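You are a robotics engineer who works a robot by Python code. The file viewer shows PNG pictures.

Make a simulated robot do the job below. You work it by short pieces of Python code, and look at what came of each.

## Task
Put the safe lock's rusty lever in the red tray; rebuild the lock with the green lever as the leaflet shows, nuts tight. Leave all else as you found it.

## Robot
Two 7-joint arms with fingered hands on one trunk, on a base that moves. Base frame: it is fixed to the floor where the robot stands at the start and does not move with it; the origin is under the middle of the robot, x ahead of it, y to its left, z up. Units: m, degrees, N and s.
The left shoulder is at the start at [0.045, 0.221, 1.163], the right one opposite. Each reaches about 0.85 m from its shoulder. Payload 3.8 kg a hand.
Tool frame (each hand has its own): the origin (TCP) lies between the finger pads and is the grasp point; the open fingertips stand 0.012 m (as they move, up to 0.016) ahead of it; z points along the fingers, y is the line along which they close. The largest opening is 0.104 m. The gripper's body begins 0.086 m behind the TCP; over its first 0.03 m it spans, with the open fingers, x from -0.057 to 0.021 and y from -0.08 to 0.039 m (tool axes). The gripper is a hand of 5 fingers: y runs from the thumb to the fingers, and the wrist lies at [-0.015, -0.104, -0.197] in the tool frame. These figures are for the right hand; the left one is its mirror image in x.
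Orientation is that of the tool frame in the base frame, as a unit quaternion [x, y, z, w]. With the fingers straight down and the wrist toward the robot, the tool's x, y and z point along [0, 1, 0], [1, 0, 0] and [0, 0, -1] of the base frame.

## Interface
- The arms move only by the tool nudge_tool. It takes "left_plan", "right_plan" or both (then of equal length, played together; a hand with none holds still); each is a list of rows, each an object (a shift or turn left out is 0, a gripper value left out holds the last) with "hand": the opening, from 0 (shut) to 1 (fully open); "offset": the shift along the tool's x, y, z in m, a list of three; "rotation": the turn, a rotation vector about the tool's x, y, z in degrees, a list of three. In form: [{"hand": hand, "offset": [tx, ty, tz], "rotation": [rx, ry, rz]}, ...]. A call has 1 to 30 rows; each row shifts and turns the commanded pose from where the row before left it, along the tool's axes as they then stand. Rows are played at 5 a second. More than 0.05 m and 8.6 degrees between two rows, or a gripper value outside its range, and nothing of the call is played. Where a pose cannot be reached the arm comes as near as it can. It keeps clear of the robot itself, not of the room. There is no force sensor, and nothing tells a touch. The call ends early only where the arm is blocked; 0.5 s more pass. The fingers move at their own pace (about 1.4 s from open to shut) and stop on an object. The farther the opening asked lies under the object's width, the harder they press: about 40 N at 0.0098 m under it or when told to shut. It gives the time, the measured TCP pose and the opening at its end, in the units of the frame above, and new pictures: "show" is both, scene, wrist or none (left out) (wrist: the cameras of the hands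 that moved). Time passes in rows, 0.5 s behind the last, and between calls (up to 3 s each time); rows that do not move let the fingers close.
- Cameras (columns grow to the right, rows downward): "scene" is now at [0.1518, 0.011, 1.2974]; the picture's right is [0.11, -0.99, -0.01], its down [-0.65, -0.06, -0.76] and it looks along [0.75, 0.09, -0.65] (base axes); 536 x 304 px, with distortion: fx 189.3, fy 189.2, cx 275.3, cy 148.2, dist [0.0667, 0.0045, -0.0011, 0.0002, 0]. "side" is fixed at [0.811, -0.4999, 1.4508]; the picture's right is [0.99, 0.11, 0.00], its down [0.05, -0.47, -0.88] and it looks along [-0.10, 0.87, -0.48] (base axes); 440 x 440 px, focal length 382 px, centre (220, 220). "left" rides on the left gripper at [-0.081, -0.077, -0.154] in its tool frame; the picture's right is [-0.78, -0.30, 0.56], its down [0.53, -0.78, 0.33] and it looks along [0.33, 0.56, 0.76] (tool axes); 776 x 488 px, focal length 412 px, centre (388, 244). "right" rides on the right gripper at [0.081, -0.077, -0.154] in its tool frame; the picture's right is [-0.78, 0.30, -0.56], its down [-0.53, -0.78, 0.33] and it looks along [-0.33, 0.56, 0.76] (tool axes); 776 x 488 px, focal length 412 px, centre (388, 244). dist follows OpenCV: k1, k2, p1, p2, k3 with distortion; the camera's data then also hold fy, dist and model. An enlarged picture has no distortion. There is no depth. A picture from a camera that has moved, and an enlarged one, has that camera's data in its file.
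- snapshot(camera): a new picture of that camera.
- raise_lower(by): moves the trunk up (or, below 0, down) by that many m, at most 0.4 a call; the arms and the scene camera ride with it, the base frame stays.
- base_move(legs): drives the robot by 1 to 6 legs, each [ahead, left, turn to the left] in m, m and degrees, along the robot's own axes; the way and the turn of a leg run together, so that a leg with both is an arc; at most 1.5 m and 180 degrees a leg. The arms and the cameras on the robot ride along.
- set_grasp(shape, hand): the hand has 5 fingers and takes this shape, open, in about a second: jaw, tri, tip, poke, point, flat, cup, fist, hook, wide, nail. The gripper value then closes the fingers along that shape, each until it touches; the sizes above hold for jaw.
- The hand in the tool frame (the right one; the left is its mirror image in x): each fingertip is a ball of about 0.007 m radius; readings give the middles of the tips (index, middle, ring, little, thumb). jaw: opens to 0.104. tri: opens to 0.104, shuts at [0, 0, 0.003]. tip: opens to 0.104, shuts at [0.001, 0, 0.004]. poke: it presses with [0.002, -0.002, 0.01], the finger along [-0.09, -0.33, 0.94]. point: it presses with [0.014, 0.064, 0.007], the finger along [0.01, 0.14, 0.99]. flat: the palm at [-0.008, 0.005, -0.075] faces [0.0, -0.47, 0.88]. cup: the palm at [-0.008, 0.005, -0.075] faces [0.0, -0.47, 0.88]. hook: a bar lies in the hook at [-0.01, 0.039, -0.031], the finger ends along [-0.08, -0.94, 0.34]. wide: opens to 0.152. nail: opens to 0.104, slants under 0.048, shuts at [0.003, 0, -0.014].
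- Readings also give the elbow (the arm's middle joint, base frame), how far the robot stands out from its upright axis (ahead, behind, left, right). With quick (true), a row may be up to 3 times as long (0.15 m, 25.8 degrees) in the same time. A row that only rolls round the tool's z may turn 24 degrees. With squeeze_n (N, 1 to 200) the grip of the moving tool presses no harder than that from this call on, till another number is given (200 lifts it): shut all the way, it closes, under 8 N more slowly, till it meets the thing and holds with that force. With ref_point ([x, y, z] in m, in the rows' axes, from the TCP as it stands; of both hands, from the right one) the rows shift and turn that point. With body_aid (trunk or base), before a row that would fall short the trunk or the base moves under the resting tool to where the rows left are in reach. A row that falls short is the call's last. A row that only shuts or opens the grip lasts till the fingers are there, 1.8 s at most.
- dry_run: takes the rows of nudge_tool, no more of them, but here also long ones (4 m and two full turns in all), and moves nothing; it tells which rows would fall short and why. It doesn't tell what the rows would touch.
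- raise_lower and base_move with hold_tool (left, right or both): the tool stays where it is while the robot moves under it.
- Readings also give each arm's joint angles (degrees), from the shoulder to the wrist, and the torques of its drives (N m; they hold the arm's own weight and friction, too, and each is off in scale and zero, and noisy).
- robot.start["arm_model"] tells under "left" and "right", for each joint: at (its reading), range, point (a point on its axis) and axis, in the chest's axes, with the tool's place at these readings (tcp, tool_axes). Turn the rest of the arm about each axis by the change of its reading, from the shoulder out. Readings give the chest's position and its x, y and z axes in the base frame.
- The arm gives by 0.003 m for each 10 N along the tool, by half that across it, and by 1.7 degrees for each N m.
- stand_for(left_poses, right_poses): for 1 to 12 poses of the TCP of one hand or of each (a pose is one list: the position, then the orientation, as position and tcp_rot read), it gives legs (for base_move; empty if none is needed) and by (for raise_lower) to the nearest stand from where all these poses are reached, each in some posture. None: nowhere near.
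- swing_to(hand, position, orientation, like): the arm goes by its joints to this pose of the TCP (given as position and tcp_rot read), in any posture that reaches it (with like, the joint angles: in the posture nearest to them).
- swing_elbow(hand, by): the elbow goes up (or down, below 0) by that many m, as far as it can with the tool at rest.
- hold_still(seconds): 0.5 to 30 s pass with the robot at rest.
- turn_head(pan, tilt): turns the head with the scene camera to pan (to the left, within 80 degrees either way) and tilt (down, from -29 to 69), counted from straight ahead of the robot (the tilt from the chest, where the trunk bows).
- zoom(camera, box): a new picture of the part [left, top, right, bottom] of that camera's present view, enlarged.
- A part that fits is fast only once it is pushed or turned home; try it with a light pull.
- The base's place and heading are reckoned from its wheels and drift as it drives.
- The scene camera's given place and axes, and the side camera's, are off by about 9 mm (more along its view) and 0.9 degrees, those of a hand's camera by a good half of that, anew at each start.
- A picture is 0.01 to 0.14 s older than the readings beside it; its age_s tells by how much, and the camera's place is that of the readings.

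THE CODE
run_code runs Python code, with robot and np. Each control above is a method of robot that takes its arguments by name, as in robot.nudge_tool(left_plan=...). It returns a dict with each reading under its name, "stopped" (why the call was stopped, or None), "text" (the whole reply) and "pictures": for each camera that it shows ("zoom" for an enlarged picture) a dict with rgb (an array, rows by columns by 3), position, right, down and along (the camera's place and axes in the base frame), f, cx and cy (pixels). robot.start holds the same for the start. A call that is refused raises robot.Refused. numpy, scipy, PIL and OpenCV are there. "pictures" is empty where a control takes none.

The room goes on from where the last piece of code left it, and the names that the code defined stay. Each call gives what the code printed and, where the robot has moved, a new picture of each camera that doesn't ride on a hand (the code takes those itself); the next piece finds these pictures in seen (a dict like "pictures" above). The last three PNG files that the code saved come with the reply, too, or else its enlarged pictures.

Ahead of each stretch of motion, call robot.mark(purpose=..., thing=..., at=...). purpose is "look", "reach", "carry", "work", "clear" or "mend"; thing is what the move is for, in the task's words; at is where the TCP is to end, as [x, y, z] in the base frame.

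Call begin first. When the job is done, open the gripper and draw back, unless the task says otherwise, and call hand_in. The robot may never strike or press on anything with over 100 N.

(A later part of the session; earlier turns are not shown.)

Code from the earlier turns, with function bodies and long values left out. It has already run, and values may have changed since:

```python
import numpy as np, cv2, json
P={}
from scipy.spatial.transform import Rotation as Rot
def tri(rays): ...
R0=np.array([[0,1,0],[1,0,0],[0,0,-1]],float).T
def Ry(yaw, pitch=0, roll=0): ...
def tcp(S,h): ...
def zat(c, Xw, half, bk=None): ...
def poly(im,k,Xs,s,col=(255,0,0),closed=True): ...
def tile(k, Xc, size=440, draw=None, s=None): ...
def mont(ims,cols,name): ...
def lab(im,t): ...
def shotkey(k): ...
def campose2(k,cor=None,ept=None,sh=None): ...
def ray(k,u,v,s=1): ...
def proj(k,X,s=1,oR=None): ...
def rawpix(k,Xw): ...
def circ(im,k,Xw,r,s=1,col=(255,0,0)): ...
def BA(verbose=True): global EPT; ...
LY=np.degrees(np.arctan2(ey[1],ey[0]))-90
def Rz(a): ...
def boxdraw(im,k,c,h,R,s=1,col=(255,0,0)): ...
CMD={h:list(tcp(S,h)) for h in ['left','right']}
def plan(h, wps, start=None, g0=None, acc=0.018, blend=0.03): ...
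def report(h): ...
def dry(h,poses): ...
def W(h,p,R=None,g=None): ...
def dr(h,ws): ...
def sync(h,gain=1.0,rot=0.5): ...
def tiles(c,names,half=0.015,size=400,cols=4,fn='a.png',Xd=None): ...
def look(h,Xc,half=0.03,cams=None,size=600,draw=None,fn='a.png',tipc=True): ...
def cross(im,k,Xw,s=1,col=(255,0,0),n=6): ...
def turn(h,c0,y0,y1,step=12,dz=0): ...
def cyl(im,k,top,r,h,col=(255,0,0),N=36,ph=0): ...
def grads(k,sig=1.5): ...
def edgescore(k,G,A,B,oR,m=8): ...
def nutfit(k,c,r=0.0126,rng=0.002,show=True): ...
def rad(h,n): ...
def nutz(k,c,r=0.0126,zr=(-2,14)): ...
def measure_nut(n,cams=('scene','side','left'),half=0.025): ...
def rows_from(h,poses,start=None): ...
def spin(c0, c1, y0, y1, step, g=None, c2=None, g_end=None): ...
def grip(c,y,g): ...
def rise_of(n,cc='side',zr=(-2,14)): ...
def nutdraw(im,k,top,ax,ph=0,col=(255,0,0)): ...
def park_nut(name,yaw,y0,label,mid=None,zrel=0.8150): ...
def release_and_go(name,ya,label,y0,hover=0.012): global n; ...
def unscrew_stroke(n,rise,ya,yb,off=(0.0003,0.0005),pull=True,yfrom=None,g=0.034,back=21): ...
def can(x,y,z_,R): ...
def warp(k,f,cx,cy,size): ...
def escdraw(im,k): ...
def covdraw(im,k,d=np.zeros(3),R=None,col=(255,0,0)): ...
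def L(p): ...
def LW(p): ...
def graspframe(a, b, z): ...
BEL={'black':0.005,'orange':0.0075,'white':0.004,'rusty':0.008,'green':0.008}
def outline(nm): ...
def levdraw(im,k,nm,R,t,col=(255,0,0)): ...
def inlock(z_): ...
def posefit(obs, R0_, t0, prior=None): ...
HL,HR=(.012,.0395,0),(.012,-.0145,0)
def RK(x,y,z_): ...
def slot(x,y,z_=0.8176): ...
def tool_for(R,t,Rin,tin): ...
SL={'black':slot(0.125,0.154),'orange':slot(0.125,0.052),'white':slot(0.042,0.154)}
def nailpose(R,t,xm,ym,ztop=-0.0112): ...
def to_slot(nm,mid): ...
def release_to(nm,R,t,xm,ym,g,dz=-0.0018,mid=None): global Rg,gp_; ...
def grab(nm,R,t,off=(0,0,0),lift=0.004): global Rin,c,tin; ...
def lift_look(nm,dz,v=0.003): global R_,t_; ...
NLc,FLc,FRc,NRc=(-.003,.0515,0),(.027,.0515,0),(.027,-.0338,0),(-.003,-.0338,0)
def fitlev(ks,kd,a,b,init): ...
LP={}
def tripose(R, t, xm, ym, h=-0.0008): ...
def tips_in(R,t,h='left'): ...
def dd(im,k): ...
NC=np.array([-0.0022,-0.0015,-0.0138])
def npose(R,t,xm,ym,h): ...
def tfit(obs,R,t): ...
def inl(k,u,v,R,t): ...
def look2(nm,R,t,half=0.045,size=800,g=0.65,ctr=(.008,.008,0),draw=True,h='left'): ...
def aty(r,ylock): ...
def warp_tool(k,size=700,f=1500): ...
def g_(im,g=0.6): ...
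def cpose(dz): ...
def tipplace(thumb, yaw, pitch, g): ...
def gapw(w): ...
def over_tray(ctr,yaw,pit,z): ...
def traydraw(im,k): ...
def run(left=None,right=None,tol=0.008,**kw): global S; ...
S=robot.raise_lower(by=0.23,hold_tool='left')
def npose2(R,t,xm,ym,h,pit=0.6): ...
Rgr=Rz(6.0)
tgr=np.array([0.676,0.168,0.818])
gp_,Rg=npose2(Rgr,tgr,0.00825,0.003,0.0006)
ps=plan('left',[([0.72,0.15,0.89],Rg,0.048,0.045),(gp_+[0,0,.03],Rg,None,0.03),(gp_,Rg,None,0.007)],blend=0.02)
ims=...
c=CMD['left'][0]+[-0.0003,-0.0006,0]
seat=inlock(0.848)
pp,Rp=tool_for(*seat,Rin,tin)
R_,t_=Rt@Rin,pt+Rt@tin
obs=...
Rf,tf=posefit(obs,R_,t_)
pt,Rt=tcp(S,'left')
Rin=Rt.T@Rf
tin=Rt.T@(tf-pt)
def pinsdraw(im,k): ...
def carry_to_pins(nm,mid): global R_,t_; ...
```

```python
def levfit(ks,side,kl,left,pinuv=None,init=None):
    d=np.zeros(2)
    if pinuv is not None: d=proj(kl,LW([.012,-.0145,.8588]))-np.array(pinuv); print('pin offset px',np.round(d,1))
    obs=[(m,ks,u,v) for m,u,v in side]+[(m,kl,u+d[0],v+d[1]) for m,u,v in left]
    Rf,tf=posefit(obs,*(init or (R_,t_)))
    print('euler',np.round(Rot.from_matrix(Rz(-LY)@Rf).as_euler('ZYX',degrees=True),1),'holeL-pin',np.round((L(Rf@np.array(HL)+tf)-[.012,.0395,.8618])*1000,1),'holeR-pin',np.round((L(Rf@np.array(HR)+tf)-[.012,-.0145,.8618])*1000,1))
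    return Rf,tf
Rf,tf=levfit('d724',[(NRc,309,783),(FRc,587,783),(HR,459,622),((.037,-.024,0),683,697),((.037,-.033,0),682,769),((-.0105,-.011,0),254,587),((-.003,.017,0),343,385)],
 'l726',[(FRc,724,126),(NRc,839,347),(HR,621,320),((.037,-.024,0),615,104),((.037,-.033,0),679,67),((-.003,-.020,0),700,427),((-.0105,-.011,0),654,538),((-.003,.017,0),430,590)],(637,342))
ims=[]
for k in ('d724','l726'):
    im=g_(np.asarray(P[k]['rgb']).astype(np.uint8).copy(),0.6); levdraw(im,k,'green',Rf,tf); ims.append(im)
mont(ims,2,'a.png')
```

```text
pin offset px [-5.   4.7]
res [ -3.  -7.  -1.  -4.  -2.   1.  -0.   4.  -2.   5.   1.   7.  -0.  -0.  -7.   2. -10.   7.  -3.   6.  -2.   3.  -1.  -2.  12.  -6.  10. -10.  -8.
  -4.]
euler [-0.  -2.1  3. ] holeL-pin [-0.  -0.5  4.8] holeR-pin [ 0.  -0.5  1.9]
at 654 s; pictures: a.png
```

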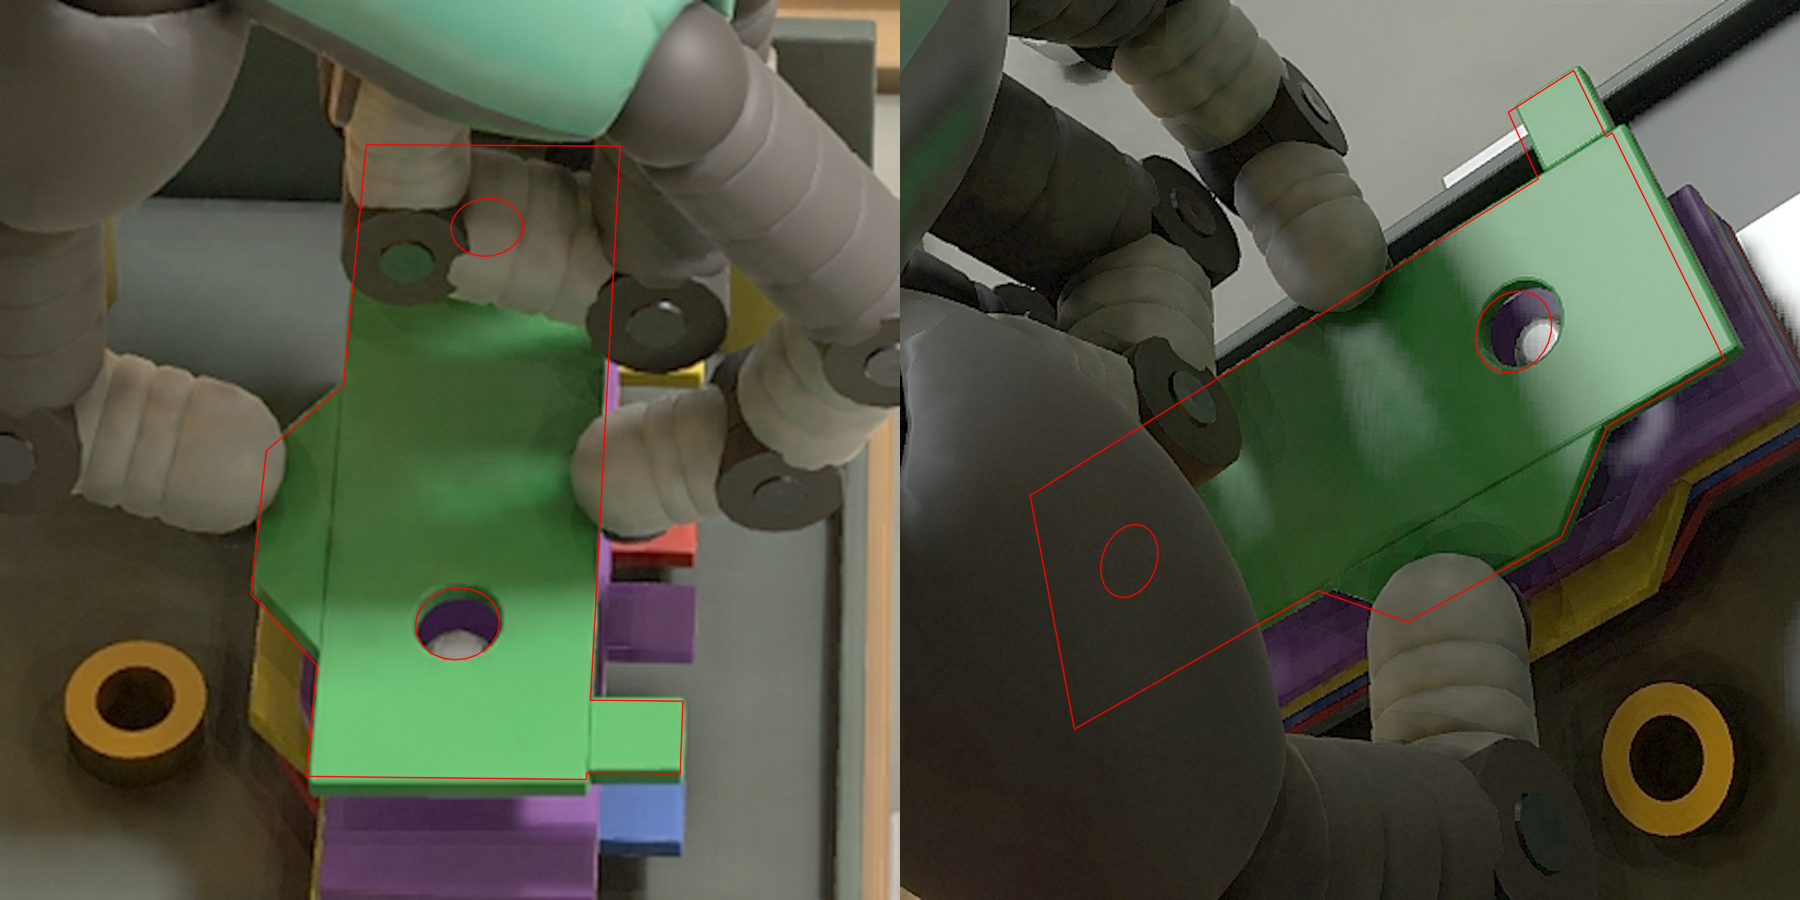

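```python
def rel(ks,a,kl,b,pinuv):
    d=proj(kl,LW([.012,-.0145,.8588]))-np.array(pinuv)
    x,e=tri([ray(ks,*a),ray(kl,b[0]+d[0],b[1]+d[1])]); return np.round(L(x)*1000,1),np.round(e[0]*1000,1)
for nm,a,b in (('HR (12,-14.5)',(459,622),(621,320)),('FR (27,-33.8)',(587,783),(724,126)),('NR (-3,-33.8)',(309,783),(839,347)),('tab (37,-24)',(683,697),(615,104)),('root (-3,17)',(343,385),(430,590))): print(nm,*rel('d724',a,'l726',b,(637,342)))
print('green on rack, for the outline:')
for nm,a,b in (('HR',(652,421),(472,582)),('HL',(196,423),(493,272)),('NR',(783,550),(337,703)),('FR',(851,298),(591,703)),('tab',(797,217),(678,641)),('root L',(343,550),(363,399)),('root R',(644,551),(344,606)),('belly R',(549,623),(283,553)),('belly L',(391,622),(293,447)),('NL',(44,551),(381,208))):
    x,e=tri([ray('s710',*a),ray('d712',*b)]); print(nm,np.round(Rgr.T@(x-tgr)*1000,1),round(e[0]*1000,1))
```

```text
HR (12,-14.5) [ 12.2 -15.7 864.5] 0.2
FR (27,-33.8) [ 27.1 -34.8 863. ] 0.2
NR (-3,-33.8) [ -2.7 -35.3 862.1] 0.2
tab (37,-24) [ 36.9 -24.8 864.8] 0.3
root (-3,17) [ -3.2  16.7 864. ] 0.4
green on rack, for the outline:
HR [ 12.  -14.1   0. ] 0.2
HL [11.7 39.6  0.5] 0.1
NR [ -2.8 -33.9  -0. ] 0.1
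FR [ 26.9 -33.2  -0.4] 0.2
tab [ 36.8 -23.9   0.2] 0.1
root L [-3.  16.8  0.5] 0.2
root R [ -3.  -17.9  -0.1] 0.2
belly R [-10.9  -9.6   0.2] 0.0
belly L [-11.    8.4   0.4] 0.1
NL [-3.  51.3  0.7] 0.1
at 654 s; pictures: none, as the robot has not moved
```

```python
def adjust(dxyz,roll=0,pitch=0,yaw=0):
    # shift in the lock frame (mm), turn about the pinch centre (deg, lock axes)
    p,R=CMD['left']; pc=p+R@NC; Q=Rz(LY)@Rot.from_euler('ZYX',[yaw,pitch,roll],degrees=True).as_matrix()@Rz(-LY)
    R2_=Q@R; return pc+Rz(LY)@np.array(dxyz)/1000-R2_@NC,R2_
def pinlook(nm):
    global R_,t_
    pt,Rt=tcp(S,'left'); R_,t_=Rt@Rin,pt+Rt@tin; print('lever in lock frame',np.round(L(t_)*1000,1))
    ims=look('left',R_@np.array([.010,.008,0])+t_,0.05,cams=['side','left'],size=800,draw=lambda im,k:(levdraw(im,k,nm,R_,t_),pinsdraw(im,k)),tipc=False,fn=None)
    mont([g_(np.asarray(i),0.65) for i in ims],2,'a.png')
Rf=Rz(LY)@Rot.from_euler('ZYX',[0,-1.5,2.3],degrees=True).as_matrix(); tf=LW([.0122,-.0157,.8643])-Rf@np.array([.012,-.0143,0])
pt,Rt=tcp(S,'left'); Rin=Rt.T@Rf; tin=Rt.T@(tf-pt)
p1,R1=adjust([0,1.3,-1],roll=-1.8,pitch=0.7)
run(left=[W('left',p1,R1,None)]+[W('left',p1+[0,0,-dz],R1,None) for dz in (.0015,.0035,.0055,.0075)]); gapw(37.5); pinlook('green')
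```

```text
left t=657.1 cmd=[0.7329 0.0146 0.8455] err_mm=[ 0.7  0.6 -0.8] err_deg=[ 0.05 -0.06  0.18] w=0.031 q=[76.8, 49.6, -112.5, 121.9, 19.0, -65.9, 101.8] tq=[11.68, 1.61, 7.7, 1.7, -0.93, -0.03, 0.24] stopped=None
tip distance - width 9.6 w 0.031
lever in lock frame [  0.9   0.1 856. ]
at 657 s; pictures: scene, side, a.png
```

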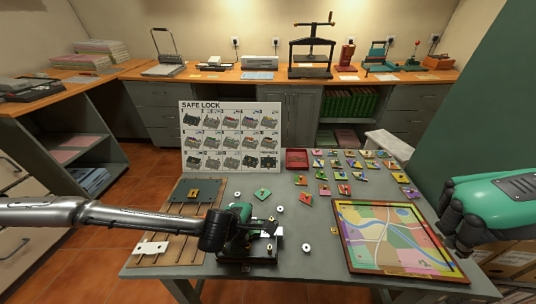

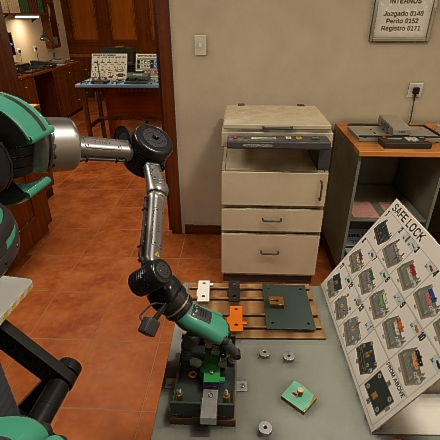

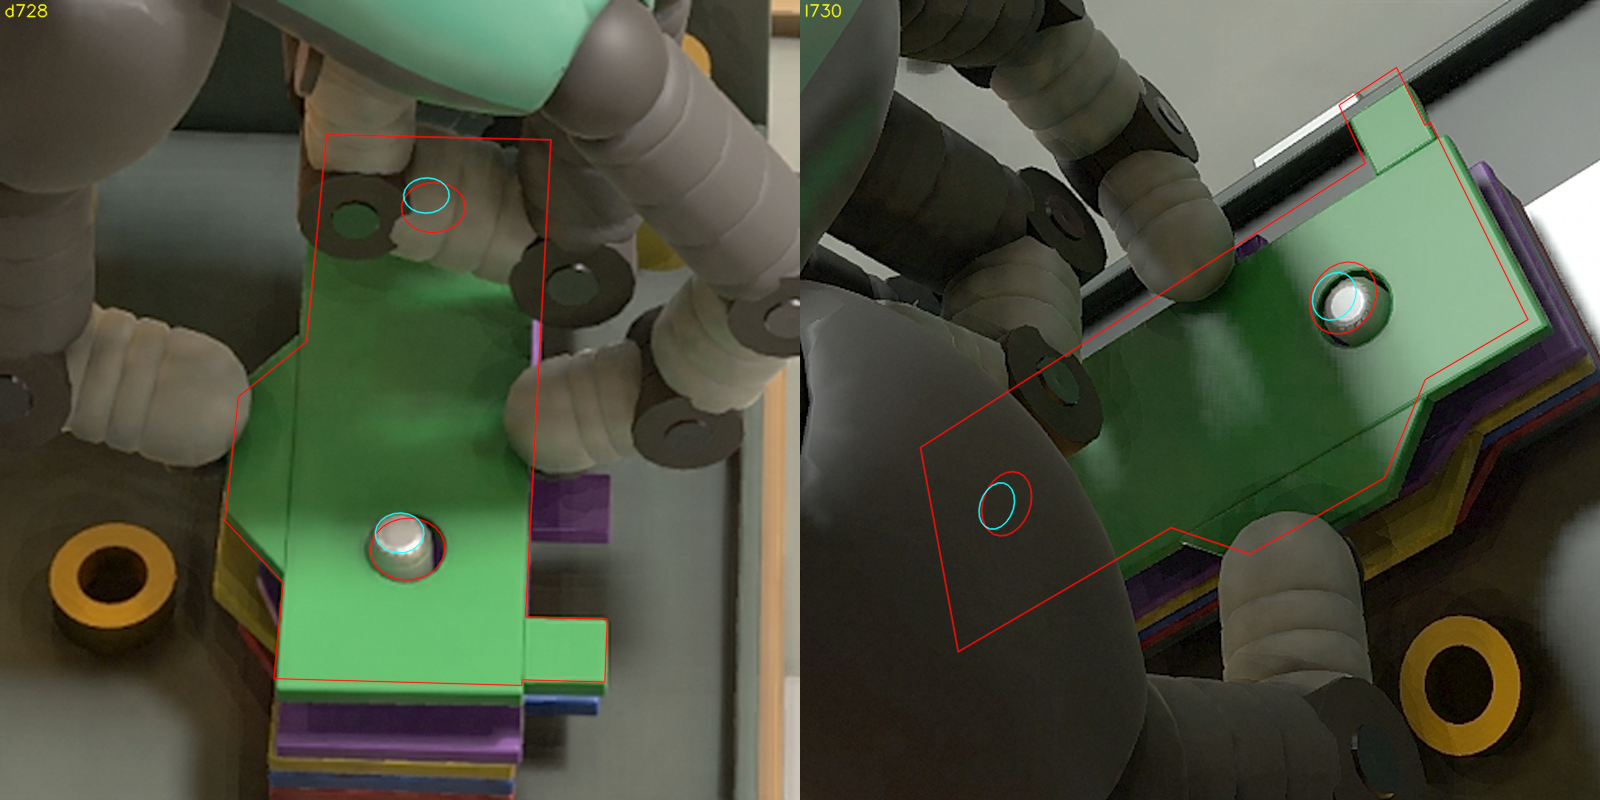

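```python
def seat_and_next(dxyz,nm,R,t,ym,mid,g_open=None):
    global gp_,Rg
    p1,R1=adjust(dxyz); w0=S['left_gripper_width']
    run(left=plan('left',[(p1,R1,None,0.003)])+[W('left',p1,R1,0.0),W('left',p1,R1,w0+0.014)])
    xm=(0.027-0.003-BEL[nm])/2; g=0.030+BEL[nm]+0.0105
    gp_,Rg=npose2(R,t,xm,ym,0.0008); robot.mark(purpose='reach',thing=nm+' lever',at=gp_.tolist())
    run(left=plan('left',[([p1[0],p1[1],.878],None,None,0.018),(mid,Rg,g,0.04),(gp_+[0,0,.03],Rg,None,0.03),(gp_,Rg,None,0.007)],blend=0.015)); tips_in(R,t)
    ims=look('left',R@np.array([.008,.005,0])+t,0.05,cams=['scene','side','left'],size=660,fn=None,draw=lambda im,k:levdraw(im,k,nm,R,t))
    mont([g_(np.asarray(i),0.7) for i in ims],3,'a.png')
    k=zat('side',LW([.01,.008,.848]),0.055); mont([lab(g_(tile(k,None,600),0.8),k)],1,'b.png')
Rw=Rz(6.5); tw=SL['white'][1]+[0.001,0,0.0004]
seat_and_next([-0.6,0,-5.3],'white',Rw,tw,0.0055,[0.695,0.20,0.875])
```

```text
left t=661.5 cmd=[0.7323 0.0145 0.8402] err_mm=[-0.   0.6  0.3] err_deg=[ 0.05 -0.05  0.34] w=0.0449 q=[76.2, 49.3, -112.6, 121.5, 18.3, -65.8, 102.2] tq=[11.67, 1.29, 7.84, 1.97, -0.85, 0.04, 0.17] stopped=None
left t=665.0 cmd=[0.6778 0.2824 0.805 ] err_mm=[-2.5  0.6  0.9] err_deg=[-0.35 -0.07 -0.02] w=0.0427 q=[72.4, 91.0, -117.5, 118.7, 8.6, -31.9, 87.3] tq=[6.09, 3.85, 7.04, 1.43, -0.54, 0.09, 0.21] stopped=None
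tips in lever frame [[39.0, 7.8, 1.9], [-20.2, 8.3, 2.8]]
at 667 s; pictures: scene, side, a.png, b.png
```

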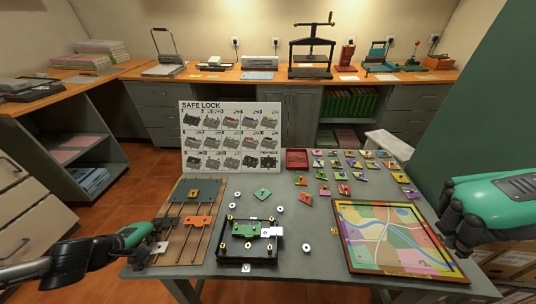

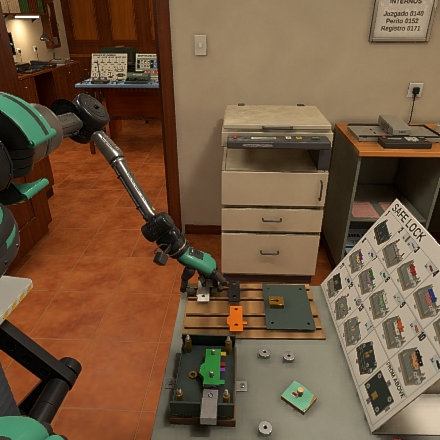

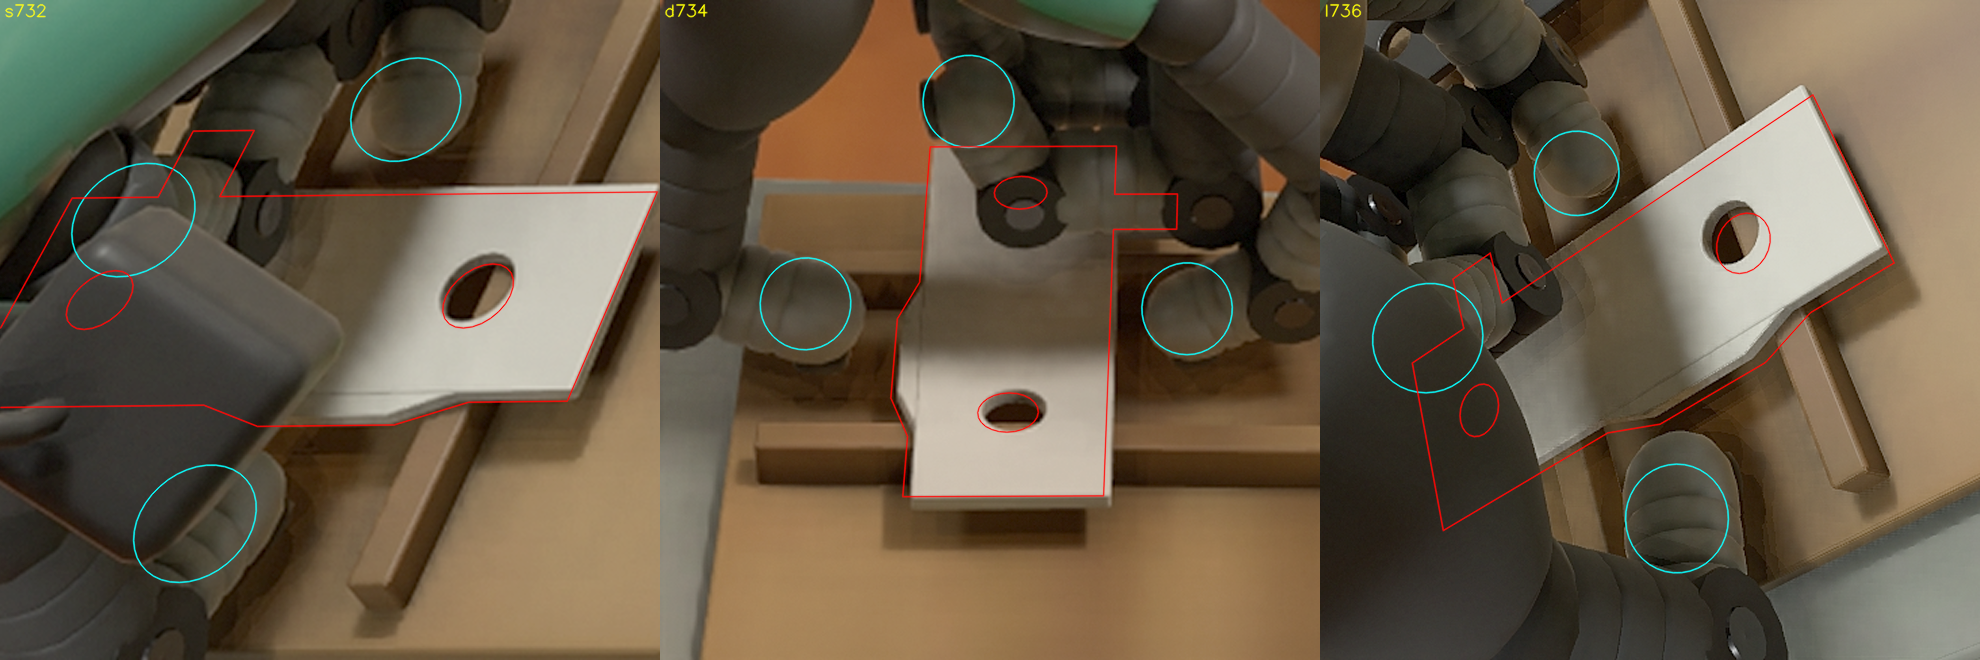

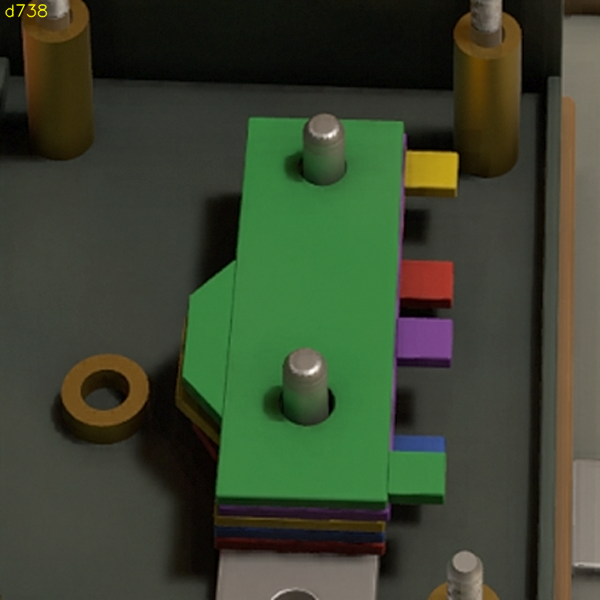

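```python
def pick_and_carry(nm,R,t,off,mid,sq=12):
    global Rin,tin
    c=CMD['left'][0]+np.array(off); w=30+BEL[nm]*1000
    run(left=[W('left',c,Rg,None),W('left',c,Rg,0.0),W('left',c,Rg,0.0),W('left',c,Rg,0.0)],squeeze_n=sq); gapw(w); tips_in(R,t)
    pt,Rt=tcp(S,'left'); pt=(pt+CMD['left'][0])/2; Rin=Rt.T@R; tin=Rt.T@(t+[0,0,-0.0012]-pt)
    pp,Rp=tool_for(*inlock(0.851),Rin,tin); robot.mark(purpose='carry',thing=nm+' lever',at=pp.tolist())
    run(left=plan('left',[(c+[0,0,.013],None,None,0.006)])); gapw(w)
    if not (-0.0085<S['left_gripper_width']-w/1000<-0.004):
        pt,Rt=tcp(S,'left'); look2(nm,Rt@Rin,pt+Rt@tin); print('GRIP ODD'); return
    carry_to_pins(nm,mid)
Rw=Rz(7.3); tw=tw+[0.001,0,0]
pick_and_carry('white',Rw,tw,[0.0005,-0.0005,-0.0008],[0.705,0.13,0.88])
```

```text
left t=670.5 cmd=[0.6783 0.2819 0.8042] err_mm=[-0.4  0.7 -0.3] err_deg=[-0.35 -0.23 -0.02] w=0.0272 q=[72.3, 90.8, -117.4, 118.4, 8.5, -31.9, 87.5] tq=[5.42, 3.27, 5.85, 0.93, -0.22, 0.12, 0.12] stopped=None
tip distance - width 7.8 w 0.0272
tips in lever frame [[29.7, 5.1, 1.0], [-11.1, 6.0, 1.2]]
left t=671.7 cmd=[0.6783 0.2819 0.8172] err_mm=[-0.   0.3 -0.9] err_deg=[-0.19 -0.06  0.15] w=0.0256 q=[72.8, 92.7, -116.0, 120.4, 12.0, -32.5, 83.7] tq=[6.56, 3.88, 7.7, 1.73, -0.45, 0.23, 0.15] stopped=None
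tip distance - width 9.7 w 0.0256
[0.7357 0.0171 0.8521] [ 3.  -0.8 -0.4]
left t=675.5 cmd=[0.7357 0.0171 0.8521] err_mm=[ 0.3  0.2 -0.9] err_deg=[-0.13 -0.34 -0.05] w=0.0256 q=[72.5, 49.6, -106.0, 121.7, 20.5, -70.2, 95.9] tq=[11.85, 1.66, 8.17, 2.54, -0.98, 0.09, 0.21] stopped=None
tip distance - width 9.7 w 0.0256
lever in lock frame [  0.2   0.3 863.9]
at 676 s; pictures: scene, side, a.png
```

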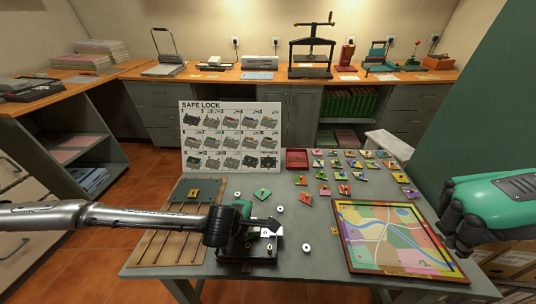

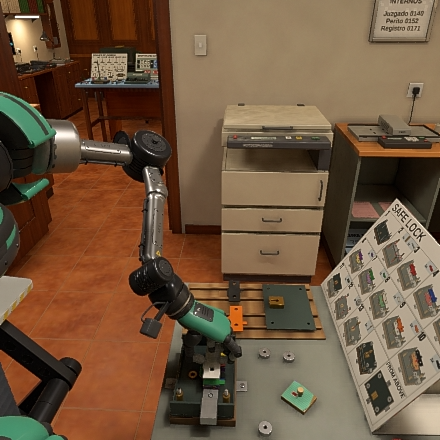

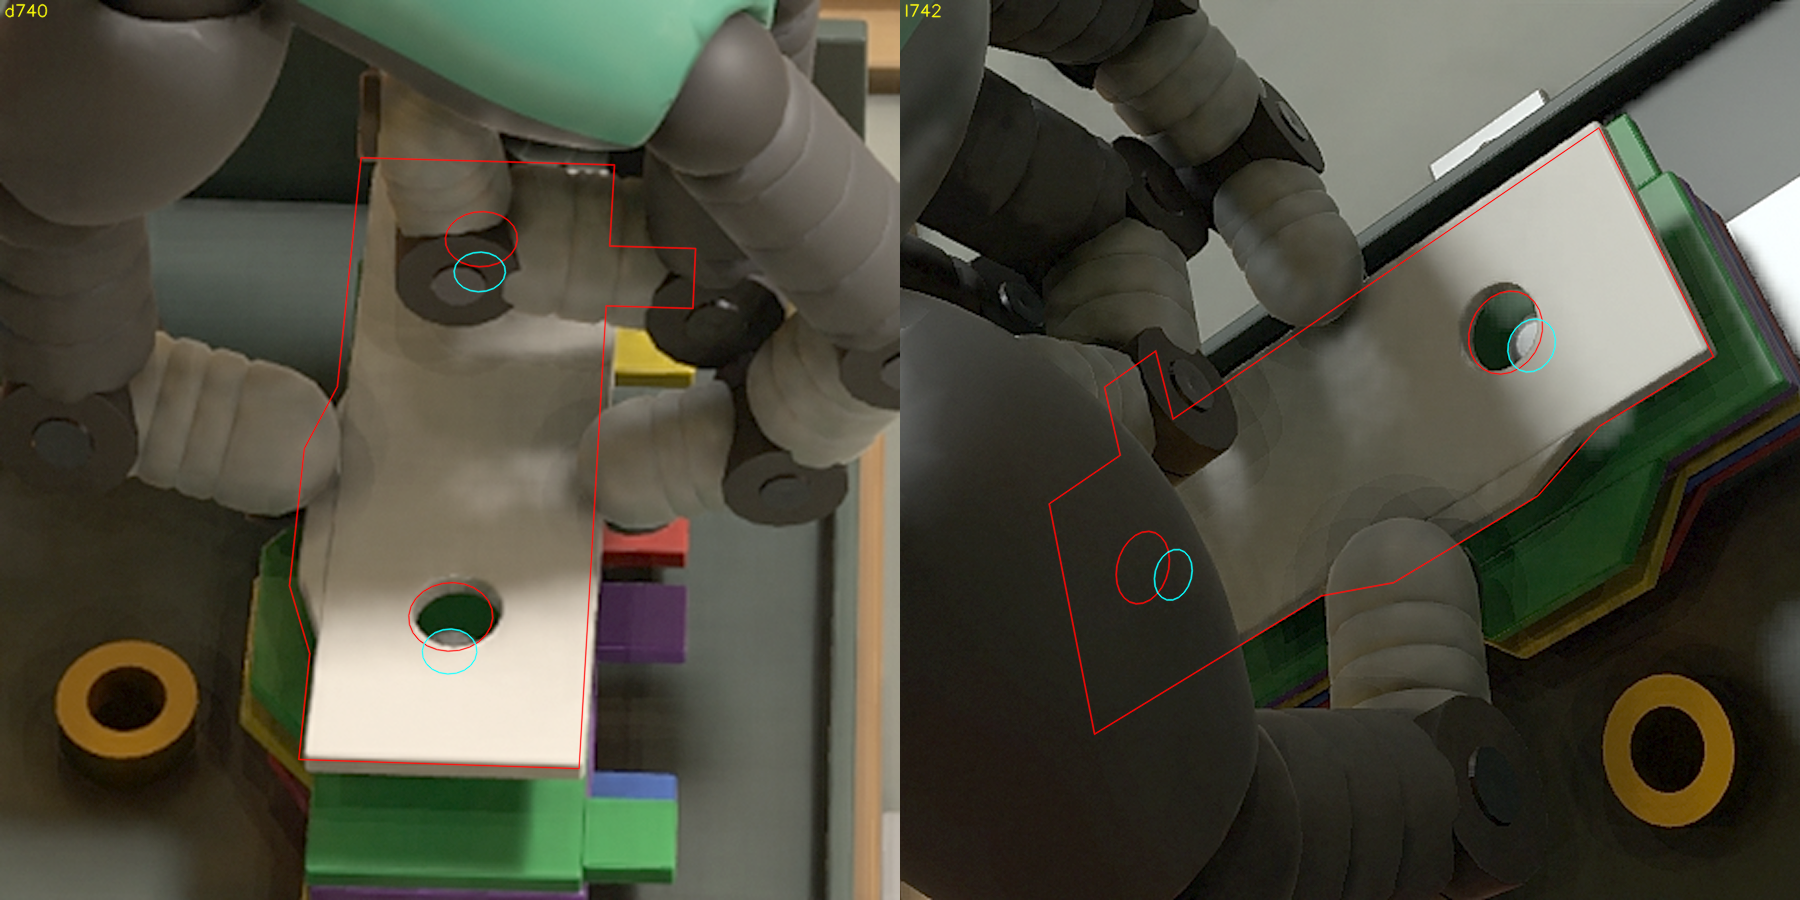

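```python
for nm,a,b in (('HR (12,-14.3)',(458,611),(600,326)),('FR (27,-33.5)',(586,764),(696,121)),('NR (-3,-33.9)',(305,755),(808,349))): print(nm,*rel('d740',a,'l742',b,(633,343)))
hr,_=rel('d740',(458,611),'l742',(600,326),(633,343))
dx,dy=12.3-hr[0]-0.3,-14.4-hr[1]; print(dx,dy); assert abs(dx)<2 and abs(dy)<2
p1,R1=adjust([dx,dy,-1],roll=1.0,yaw=0.4)
run(left=[W('left',p1,R1,None)]+[W('left',p1+[0,0,-dz],R1,None) for dz in (.0015,.0035,.0055,.007)]); gapw(33); pinlook('white')
```

```text
HR (12,-14.3) [ 13.  -13.7 864.2] 0.1
FR (27,-33.5) [ 27.9 -33.3 864.4] 0.1
NR (-3,-33.9) [ -2.1 -33.2 864.3] 0.0
-0.9999999999999993 -0.7000000000000011
left t=679.3 cmd=[0.7347 0.0166 0.8441] err_mm=[-0.   1.3 -0.3] err_deg=[-0.16 -0.22 -0.04] w=0.0264 q=[71.6, 48.3, -106.3, 120.7, 19.8, -71.5, 96.5] tq=[11.94, 1.2, 8.2, 2.28, -0.97, 0.07, 0.21] stopped=None
tip distance - width 9.5 w 0.0264
lever in lock frame [ -1.    0.6 856.4]
at 680 s; pictures: scene, side, a.png
```

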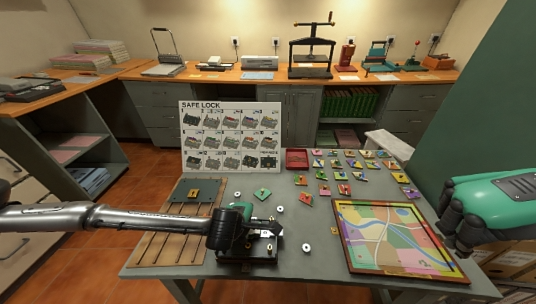

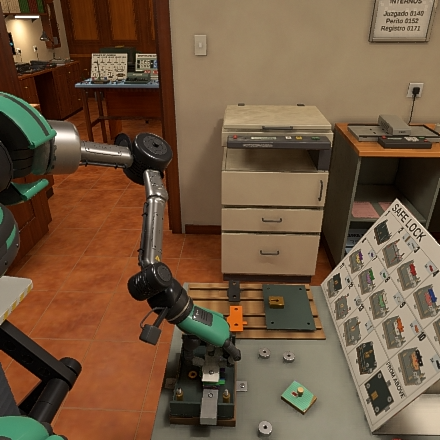

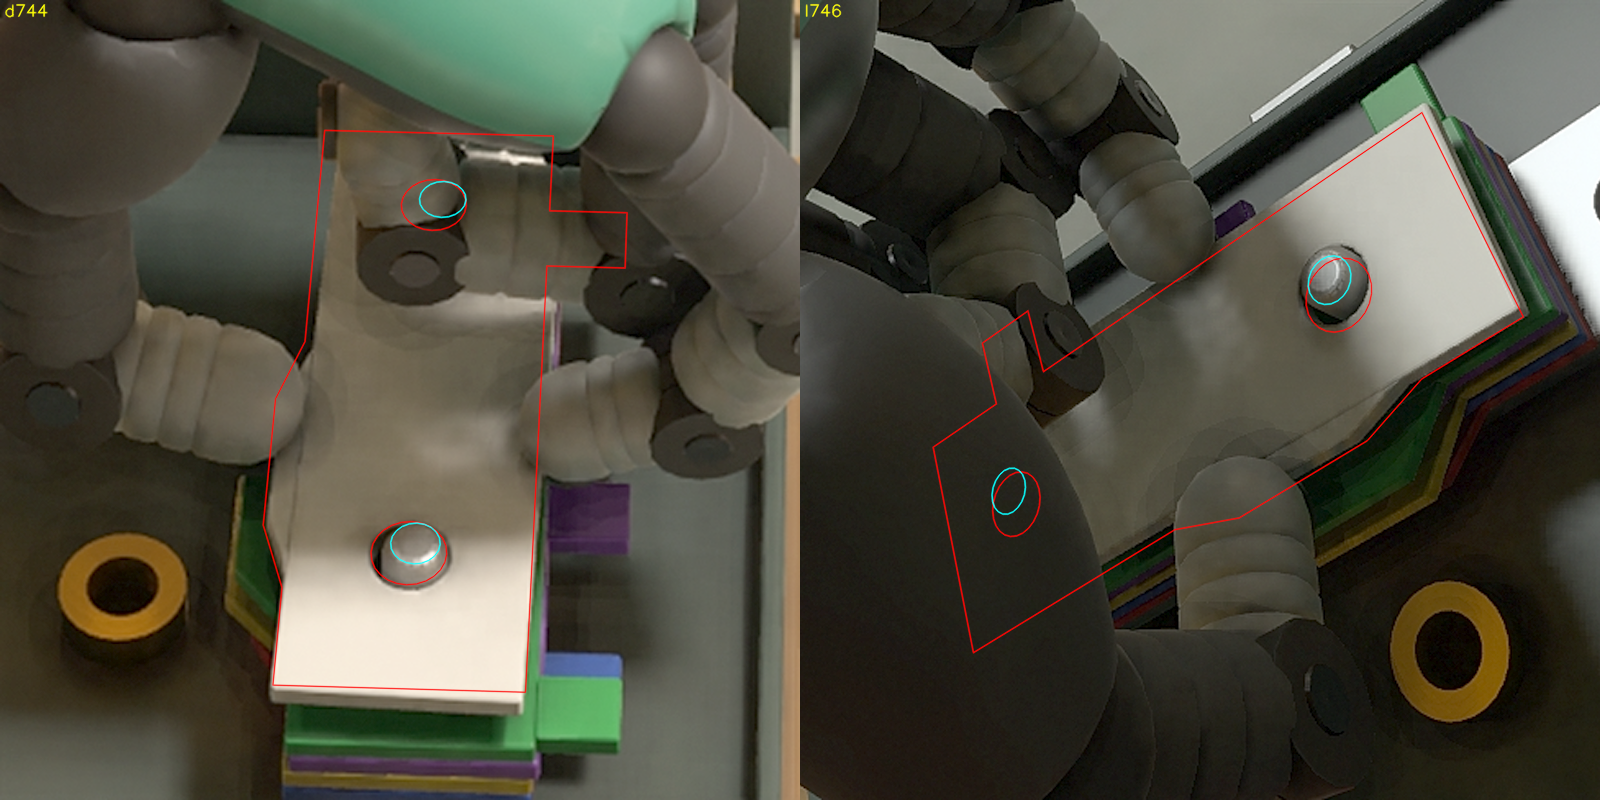

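```python
Ro,to=LP['orange']; print(Rot.from_matrix(Ro).as_euler('ZYX',degrees=True),to)
Ro=Rz(Rot.from_matrix(Ro).as_euler('ZYX',degrees=True)[0]); to=np.array([to[0],to[1],0.818])
seat_and_next([0.3,0,-3.2],'orange',Ro,to,0.0052,[0.755,0.12,0.878])
```

```text
[4.9007 0.5662 0.2267] [0.7597 0.1802 0.8182]
left t=683.6 cmd=[0.735  0.0166 0.8409] err_mm=[0.5 0.5 0.6] err_deg=[-0.16 -0.22 -0.04] w=0.0409 q=[71.3, 48.1, -106.3, 120.4, 19.4, -71.3, 96.6] tq=[11.96, 1.81, 8.01, 2.51, -0.81, 0.01, 0.18] stopped=None
left t=686.6 cmd=[0.7693 0.1885 0.805 ] err_mm=[ 0.5 -0.2 -0.9] err_deg=[-0.03  0.11  0.21] w=0.0465 q=[69.2, 68.8, -106.9, 110.0, 19.5, -43.9, 85.4] tq=[10.39, 2.96, 8.28, 1.46, -0.66, 0.14, 0.22] stopped=None
tips in lever frame [[39.9, 5.5, -0.3], [-19.7, 6.6, 0.7]]
at 688 s; pictures: scene, side, a.png, b.png
```

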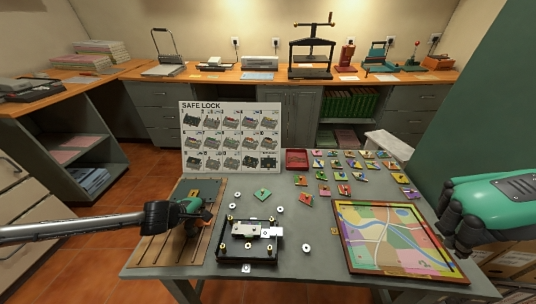

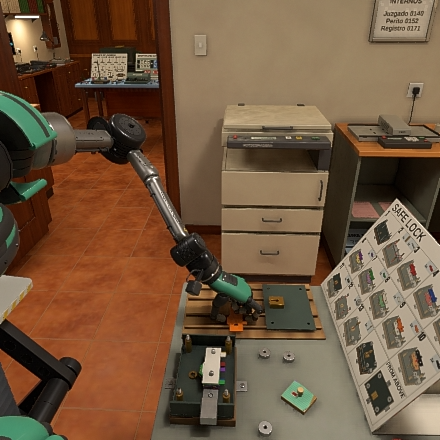

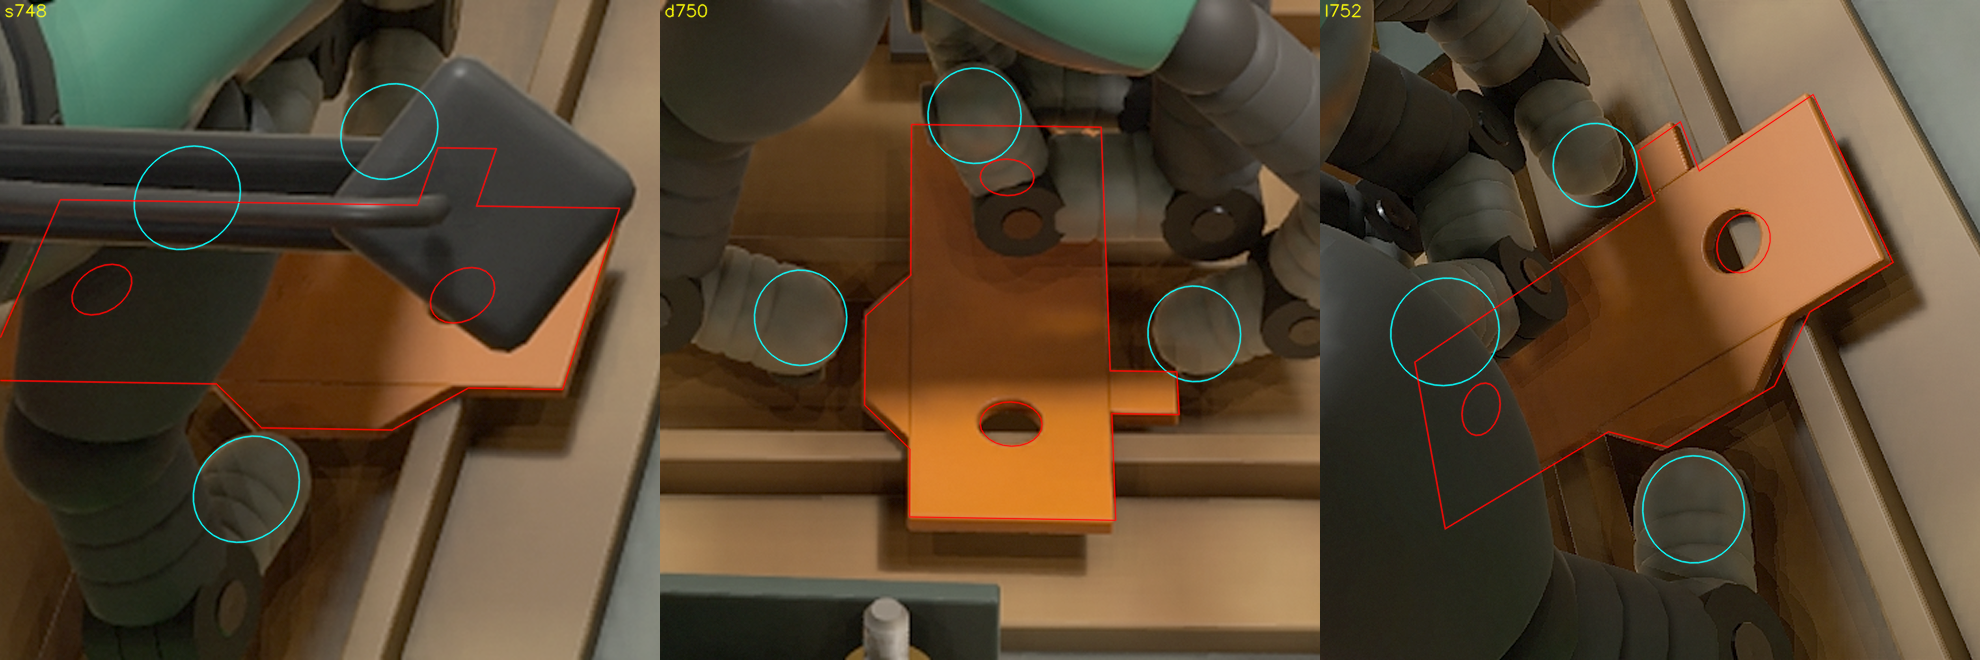

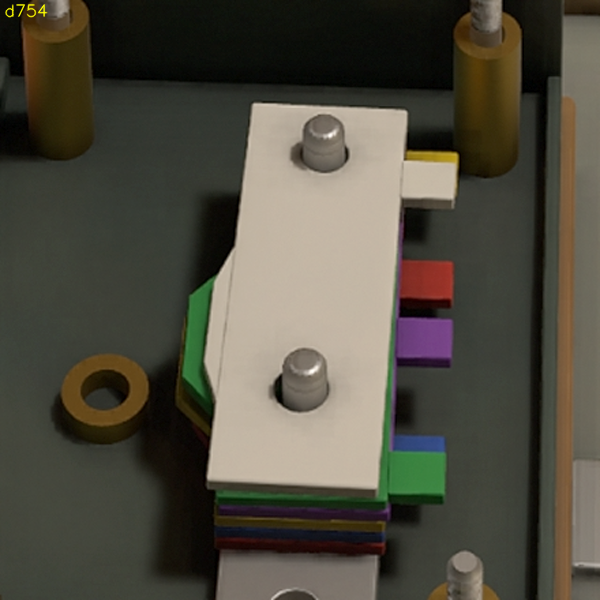

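```python
pick_and_carry('orange',Ro,to,[-0.0003,0,0],[0.75,0.10,0.88])
```

```text
left t=692.4 cmd=[0.769  0.1885 0.805 ] err_mm=[ 0.5 -1.2 -0. ] err_deg=[-0.02 -0.05  0.04] w=0.0305 q=[69.3, 69.0, -106.8, 110.2, 19.6, -43.9, 85.2] tq=[9.66, 3.7, 7.2, 0.96, -0.43, 0.13, 0.11] stopped=None
tip distance - width 8.8 w 0.0305
tips in lever frame [[31.6, 4.7, 0.5], [-14.0, 4.0, 1.7]]
left t=693.4 cmd=[0.769  0.1885 0.818 ] err_mm=[-0.2  1.9 -1.5] err_deg=[-0.02 -0.05  0.2 ] w=0.0299 q=[70.3, 70.4, -106.3, 111.9, 21.3, -44.7, 83.5] tq=[11.13, 3.51, 8.68, 1.6, -0.55, 0.09, 0.14] stopped=None
tip distance - width 8.8 w 0.0299
[0.7344 0.0163 0.853 ] [ 3.8 -0.6 -0. ]
left t=696.5 cmd=[0.7344 0.0163 0.853 ] err_mm=[ 1.3  2.  -1.5] err_deg=[0.08 0.08 0.14] w=0.0299 q=[72.7, 48.9, -106.0, 121.7, 21.2, -71.8, 96.6] tq=[12.16, 1.43, 8.28, 2.56, -0.97, 0.09, 0.22] stopped=None
tip distance - width 9.2 w 0.0299
lever in lock frame [  1.5   1.8 863.3]
at 697 s; pictures: scene, side, a.png
```

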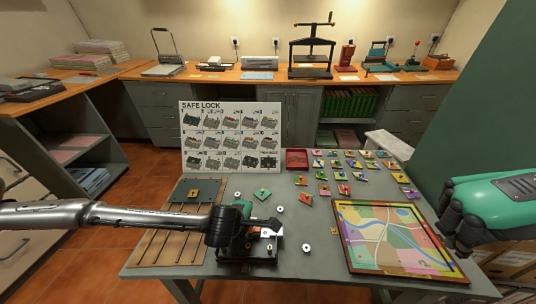

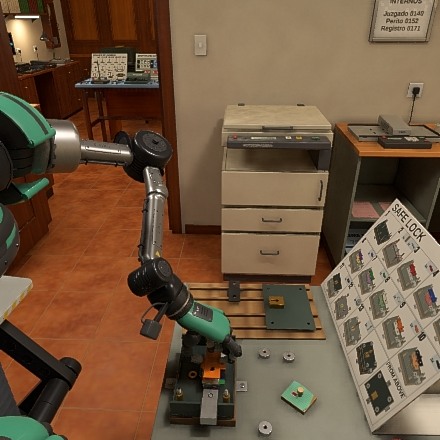

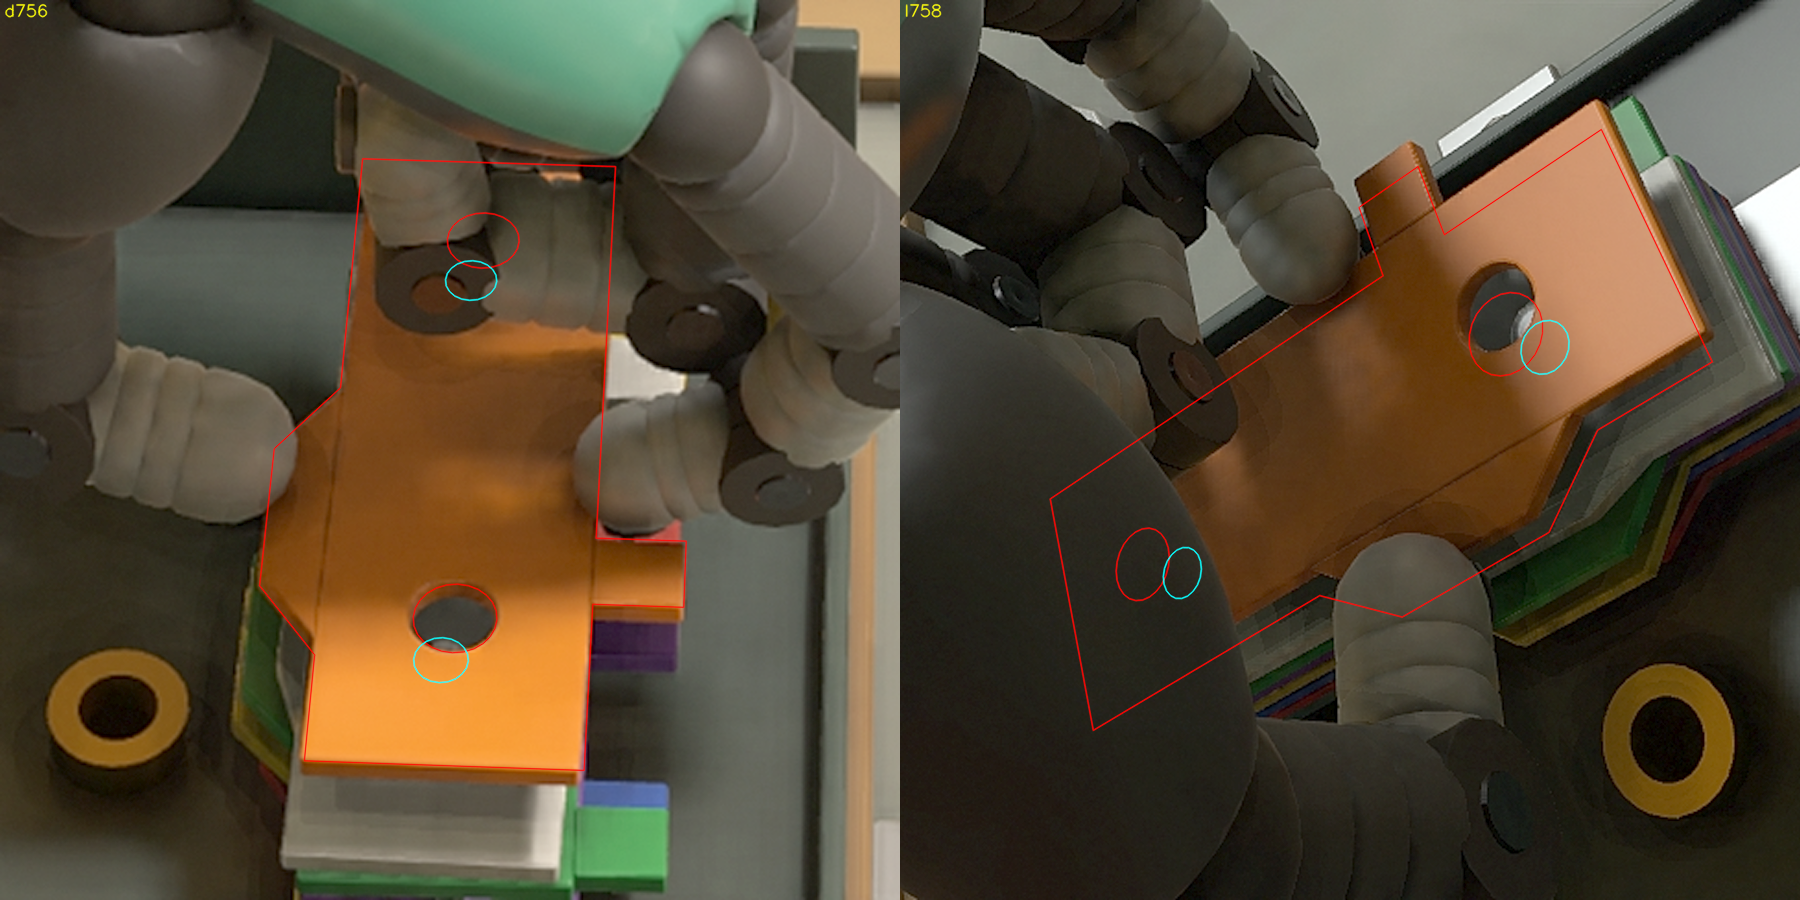

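```python
print('boss predicted',proj('l758',LW([-.0261,-.0003,.8322])),'seen (768,740); earlier',proj('l742',LW([-.0261,-.0003,.8322])),'seen (768,750)', 'pin',proj('l758',LW([.012,-.0145,.8588])),proj('l742',LW([.012,-.0145,.8588])))
for nm,a,b in (('HR (12,-14.3)',(453,615),(595,306)),('FR (27,-33.5)',(580,772),(693,101)),('NR (-3,-33.9)',(302,762),(805,333)),('tab(37,-12)',(681,606),(510,142))): print(nm,*rel('d756',a,'l758',b,(635,327)))
```

```text
boss predicted [777.7198 759.546 ] seen (768,740); earlier [765.467  754.1252] seen (768,750) pin [644.3361 346.7152] [630.9422 344.8217]
HR (12,-14.3) [ 13.4 -13.6 864.8] 0.0
FR (27,-33.5) [ 28.3 -32.9 864.4] 0.2
NR (-3,-33.9) [ -1.5 -33.  864.4] 0.1
tab(37,-12) [ 38.2 -10.8 864.1] 0.1
at 697 s; pictures: none, as the robot has not moved
```

```python
p1,R1=adjust([-1.3,-0.9,-1],roll=0.5)
run(left=[W('left',p1,R1,None)]+[W('left',p1+[0,0,-dz],R1,None) for dz in (.0012,.003,.005,.0068)]); gapw(36.8); pinlook('orange')
```

```text
left t=700.0 cmd=[0.7332 0.0155 0.8452] err_mm=[ 0.8  0.1 -0.6] err_deg=[0.07 0.07 0.15] w=0.0299 q=[71.8, 47.9, -106.3, 120.8, 20.3, -72.2, 96.9] tq=[11.01, 1.27, 7.37, 1.84, -0.79, 0.22, 0.24] stopped=None
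tip distance - width 9.2 w 0.0299
lever in lock frame [ -0.4  -0.8 856.3]
at 700 s; pictures: scene, side, a.png
```

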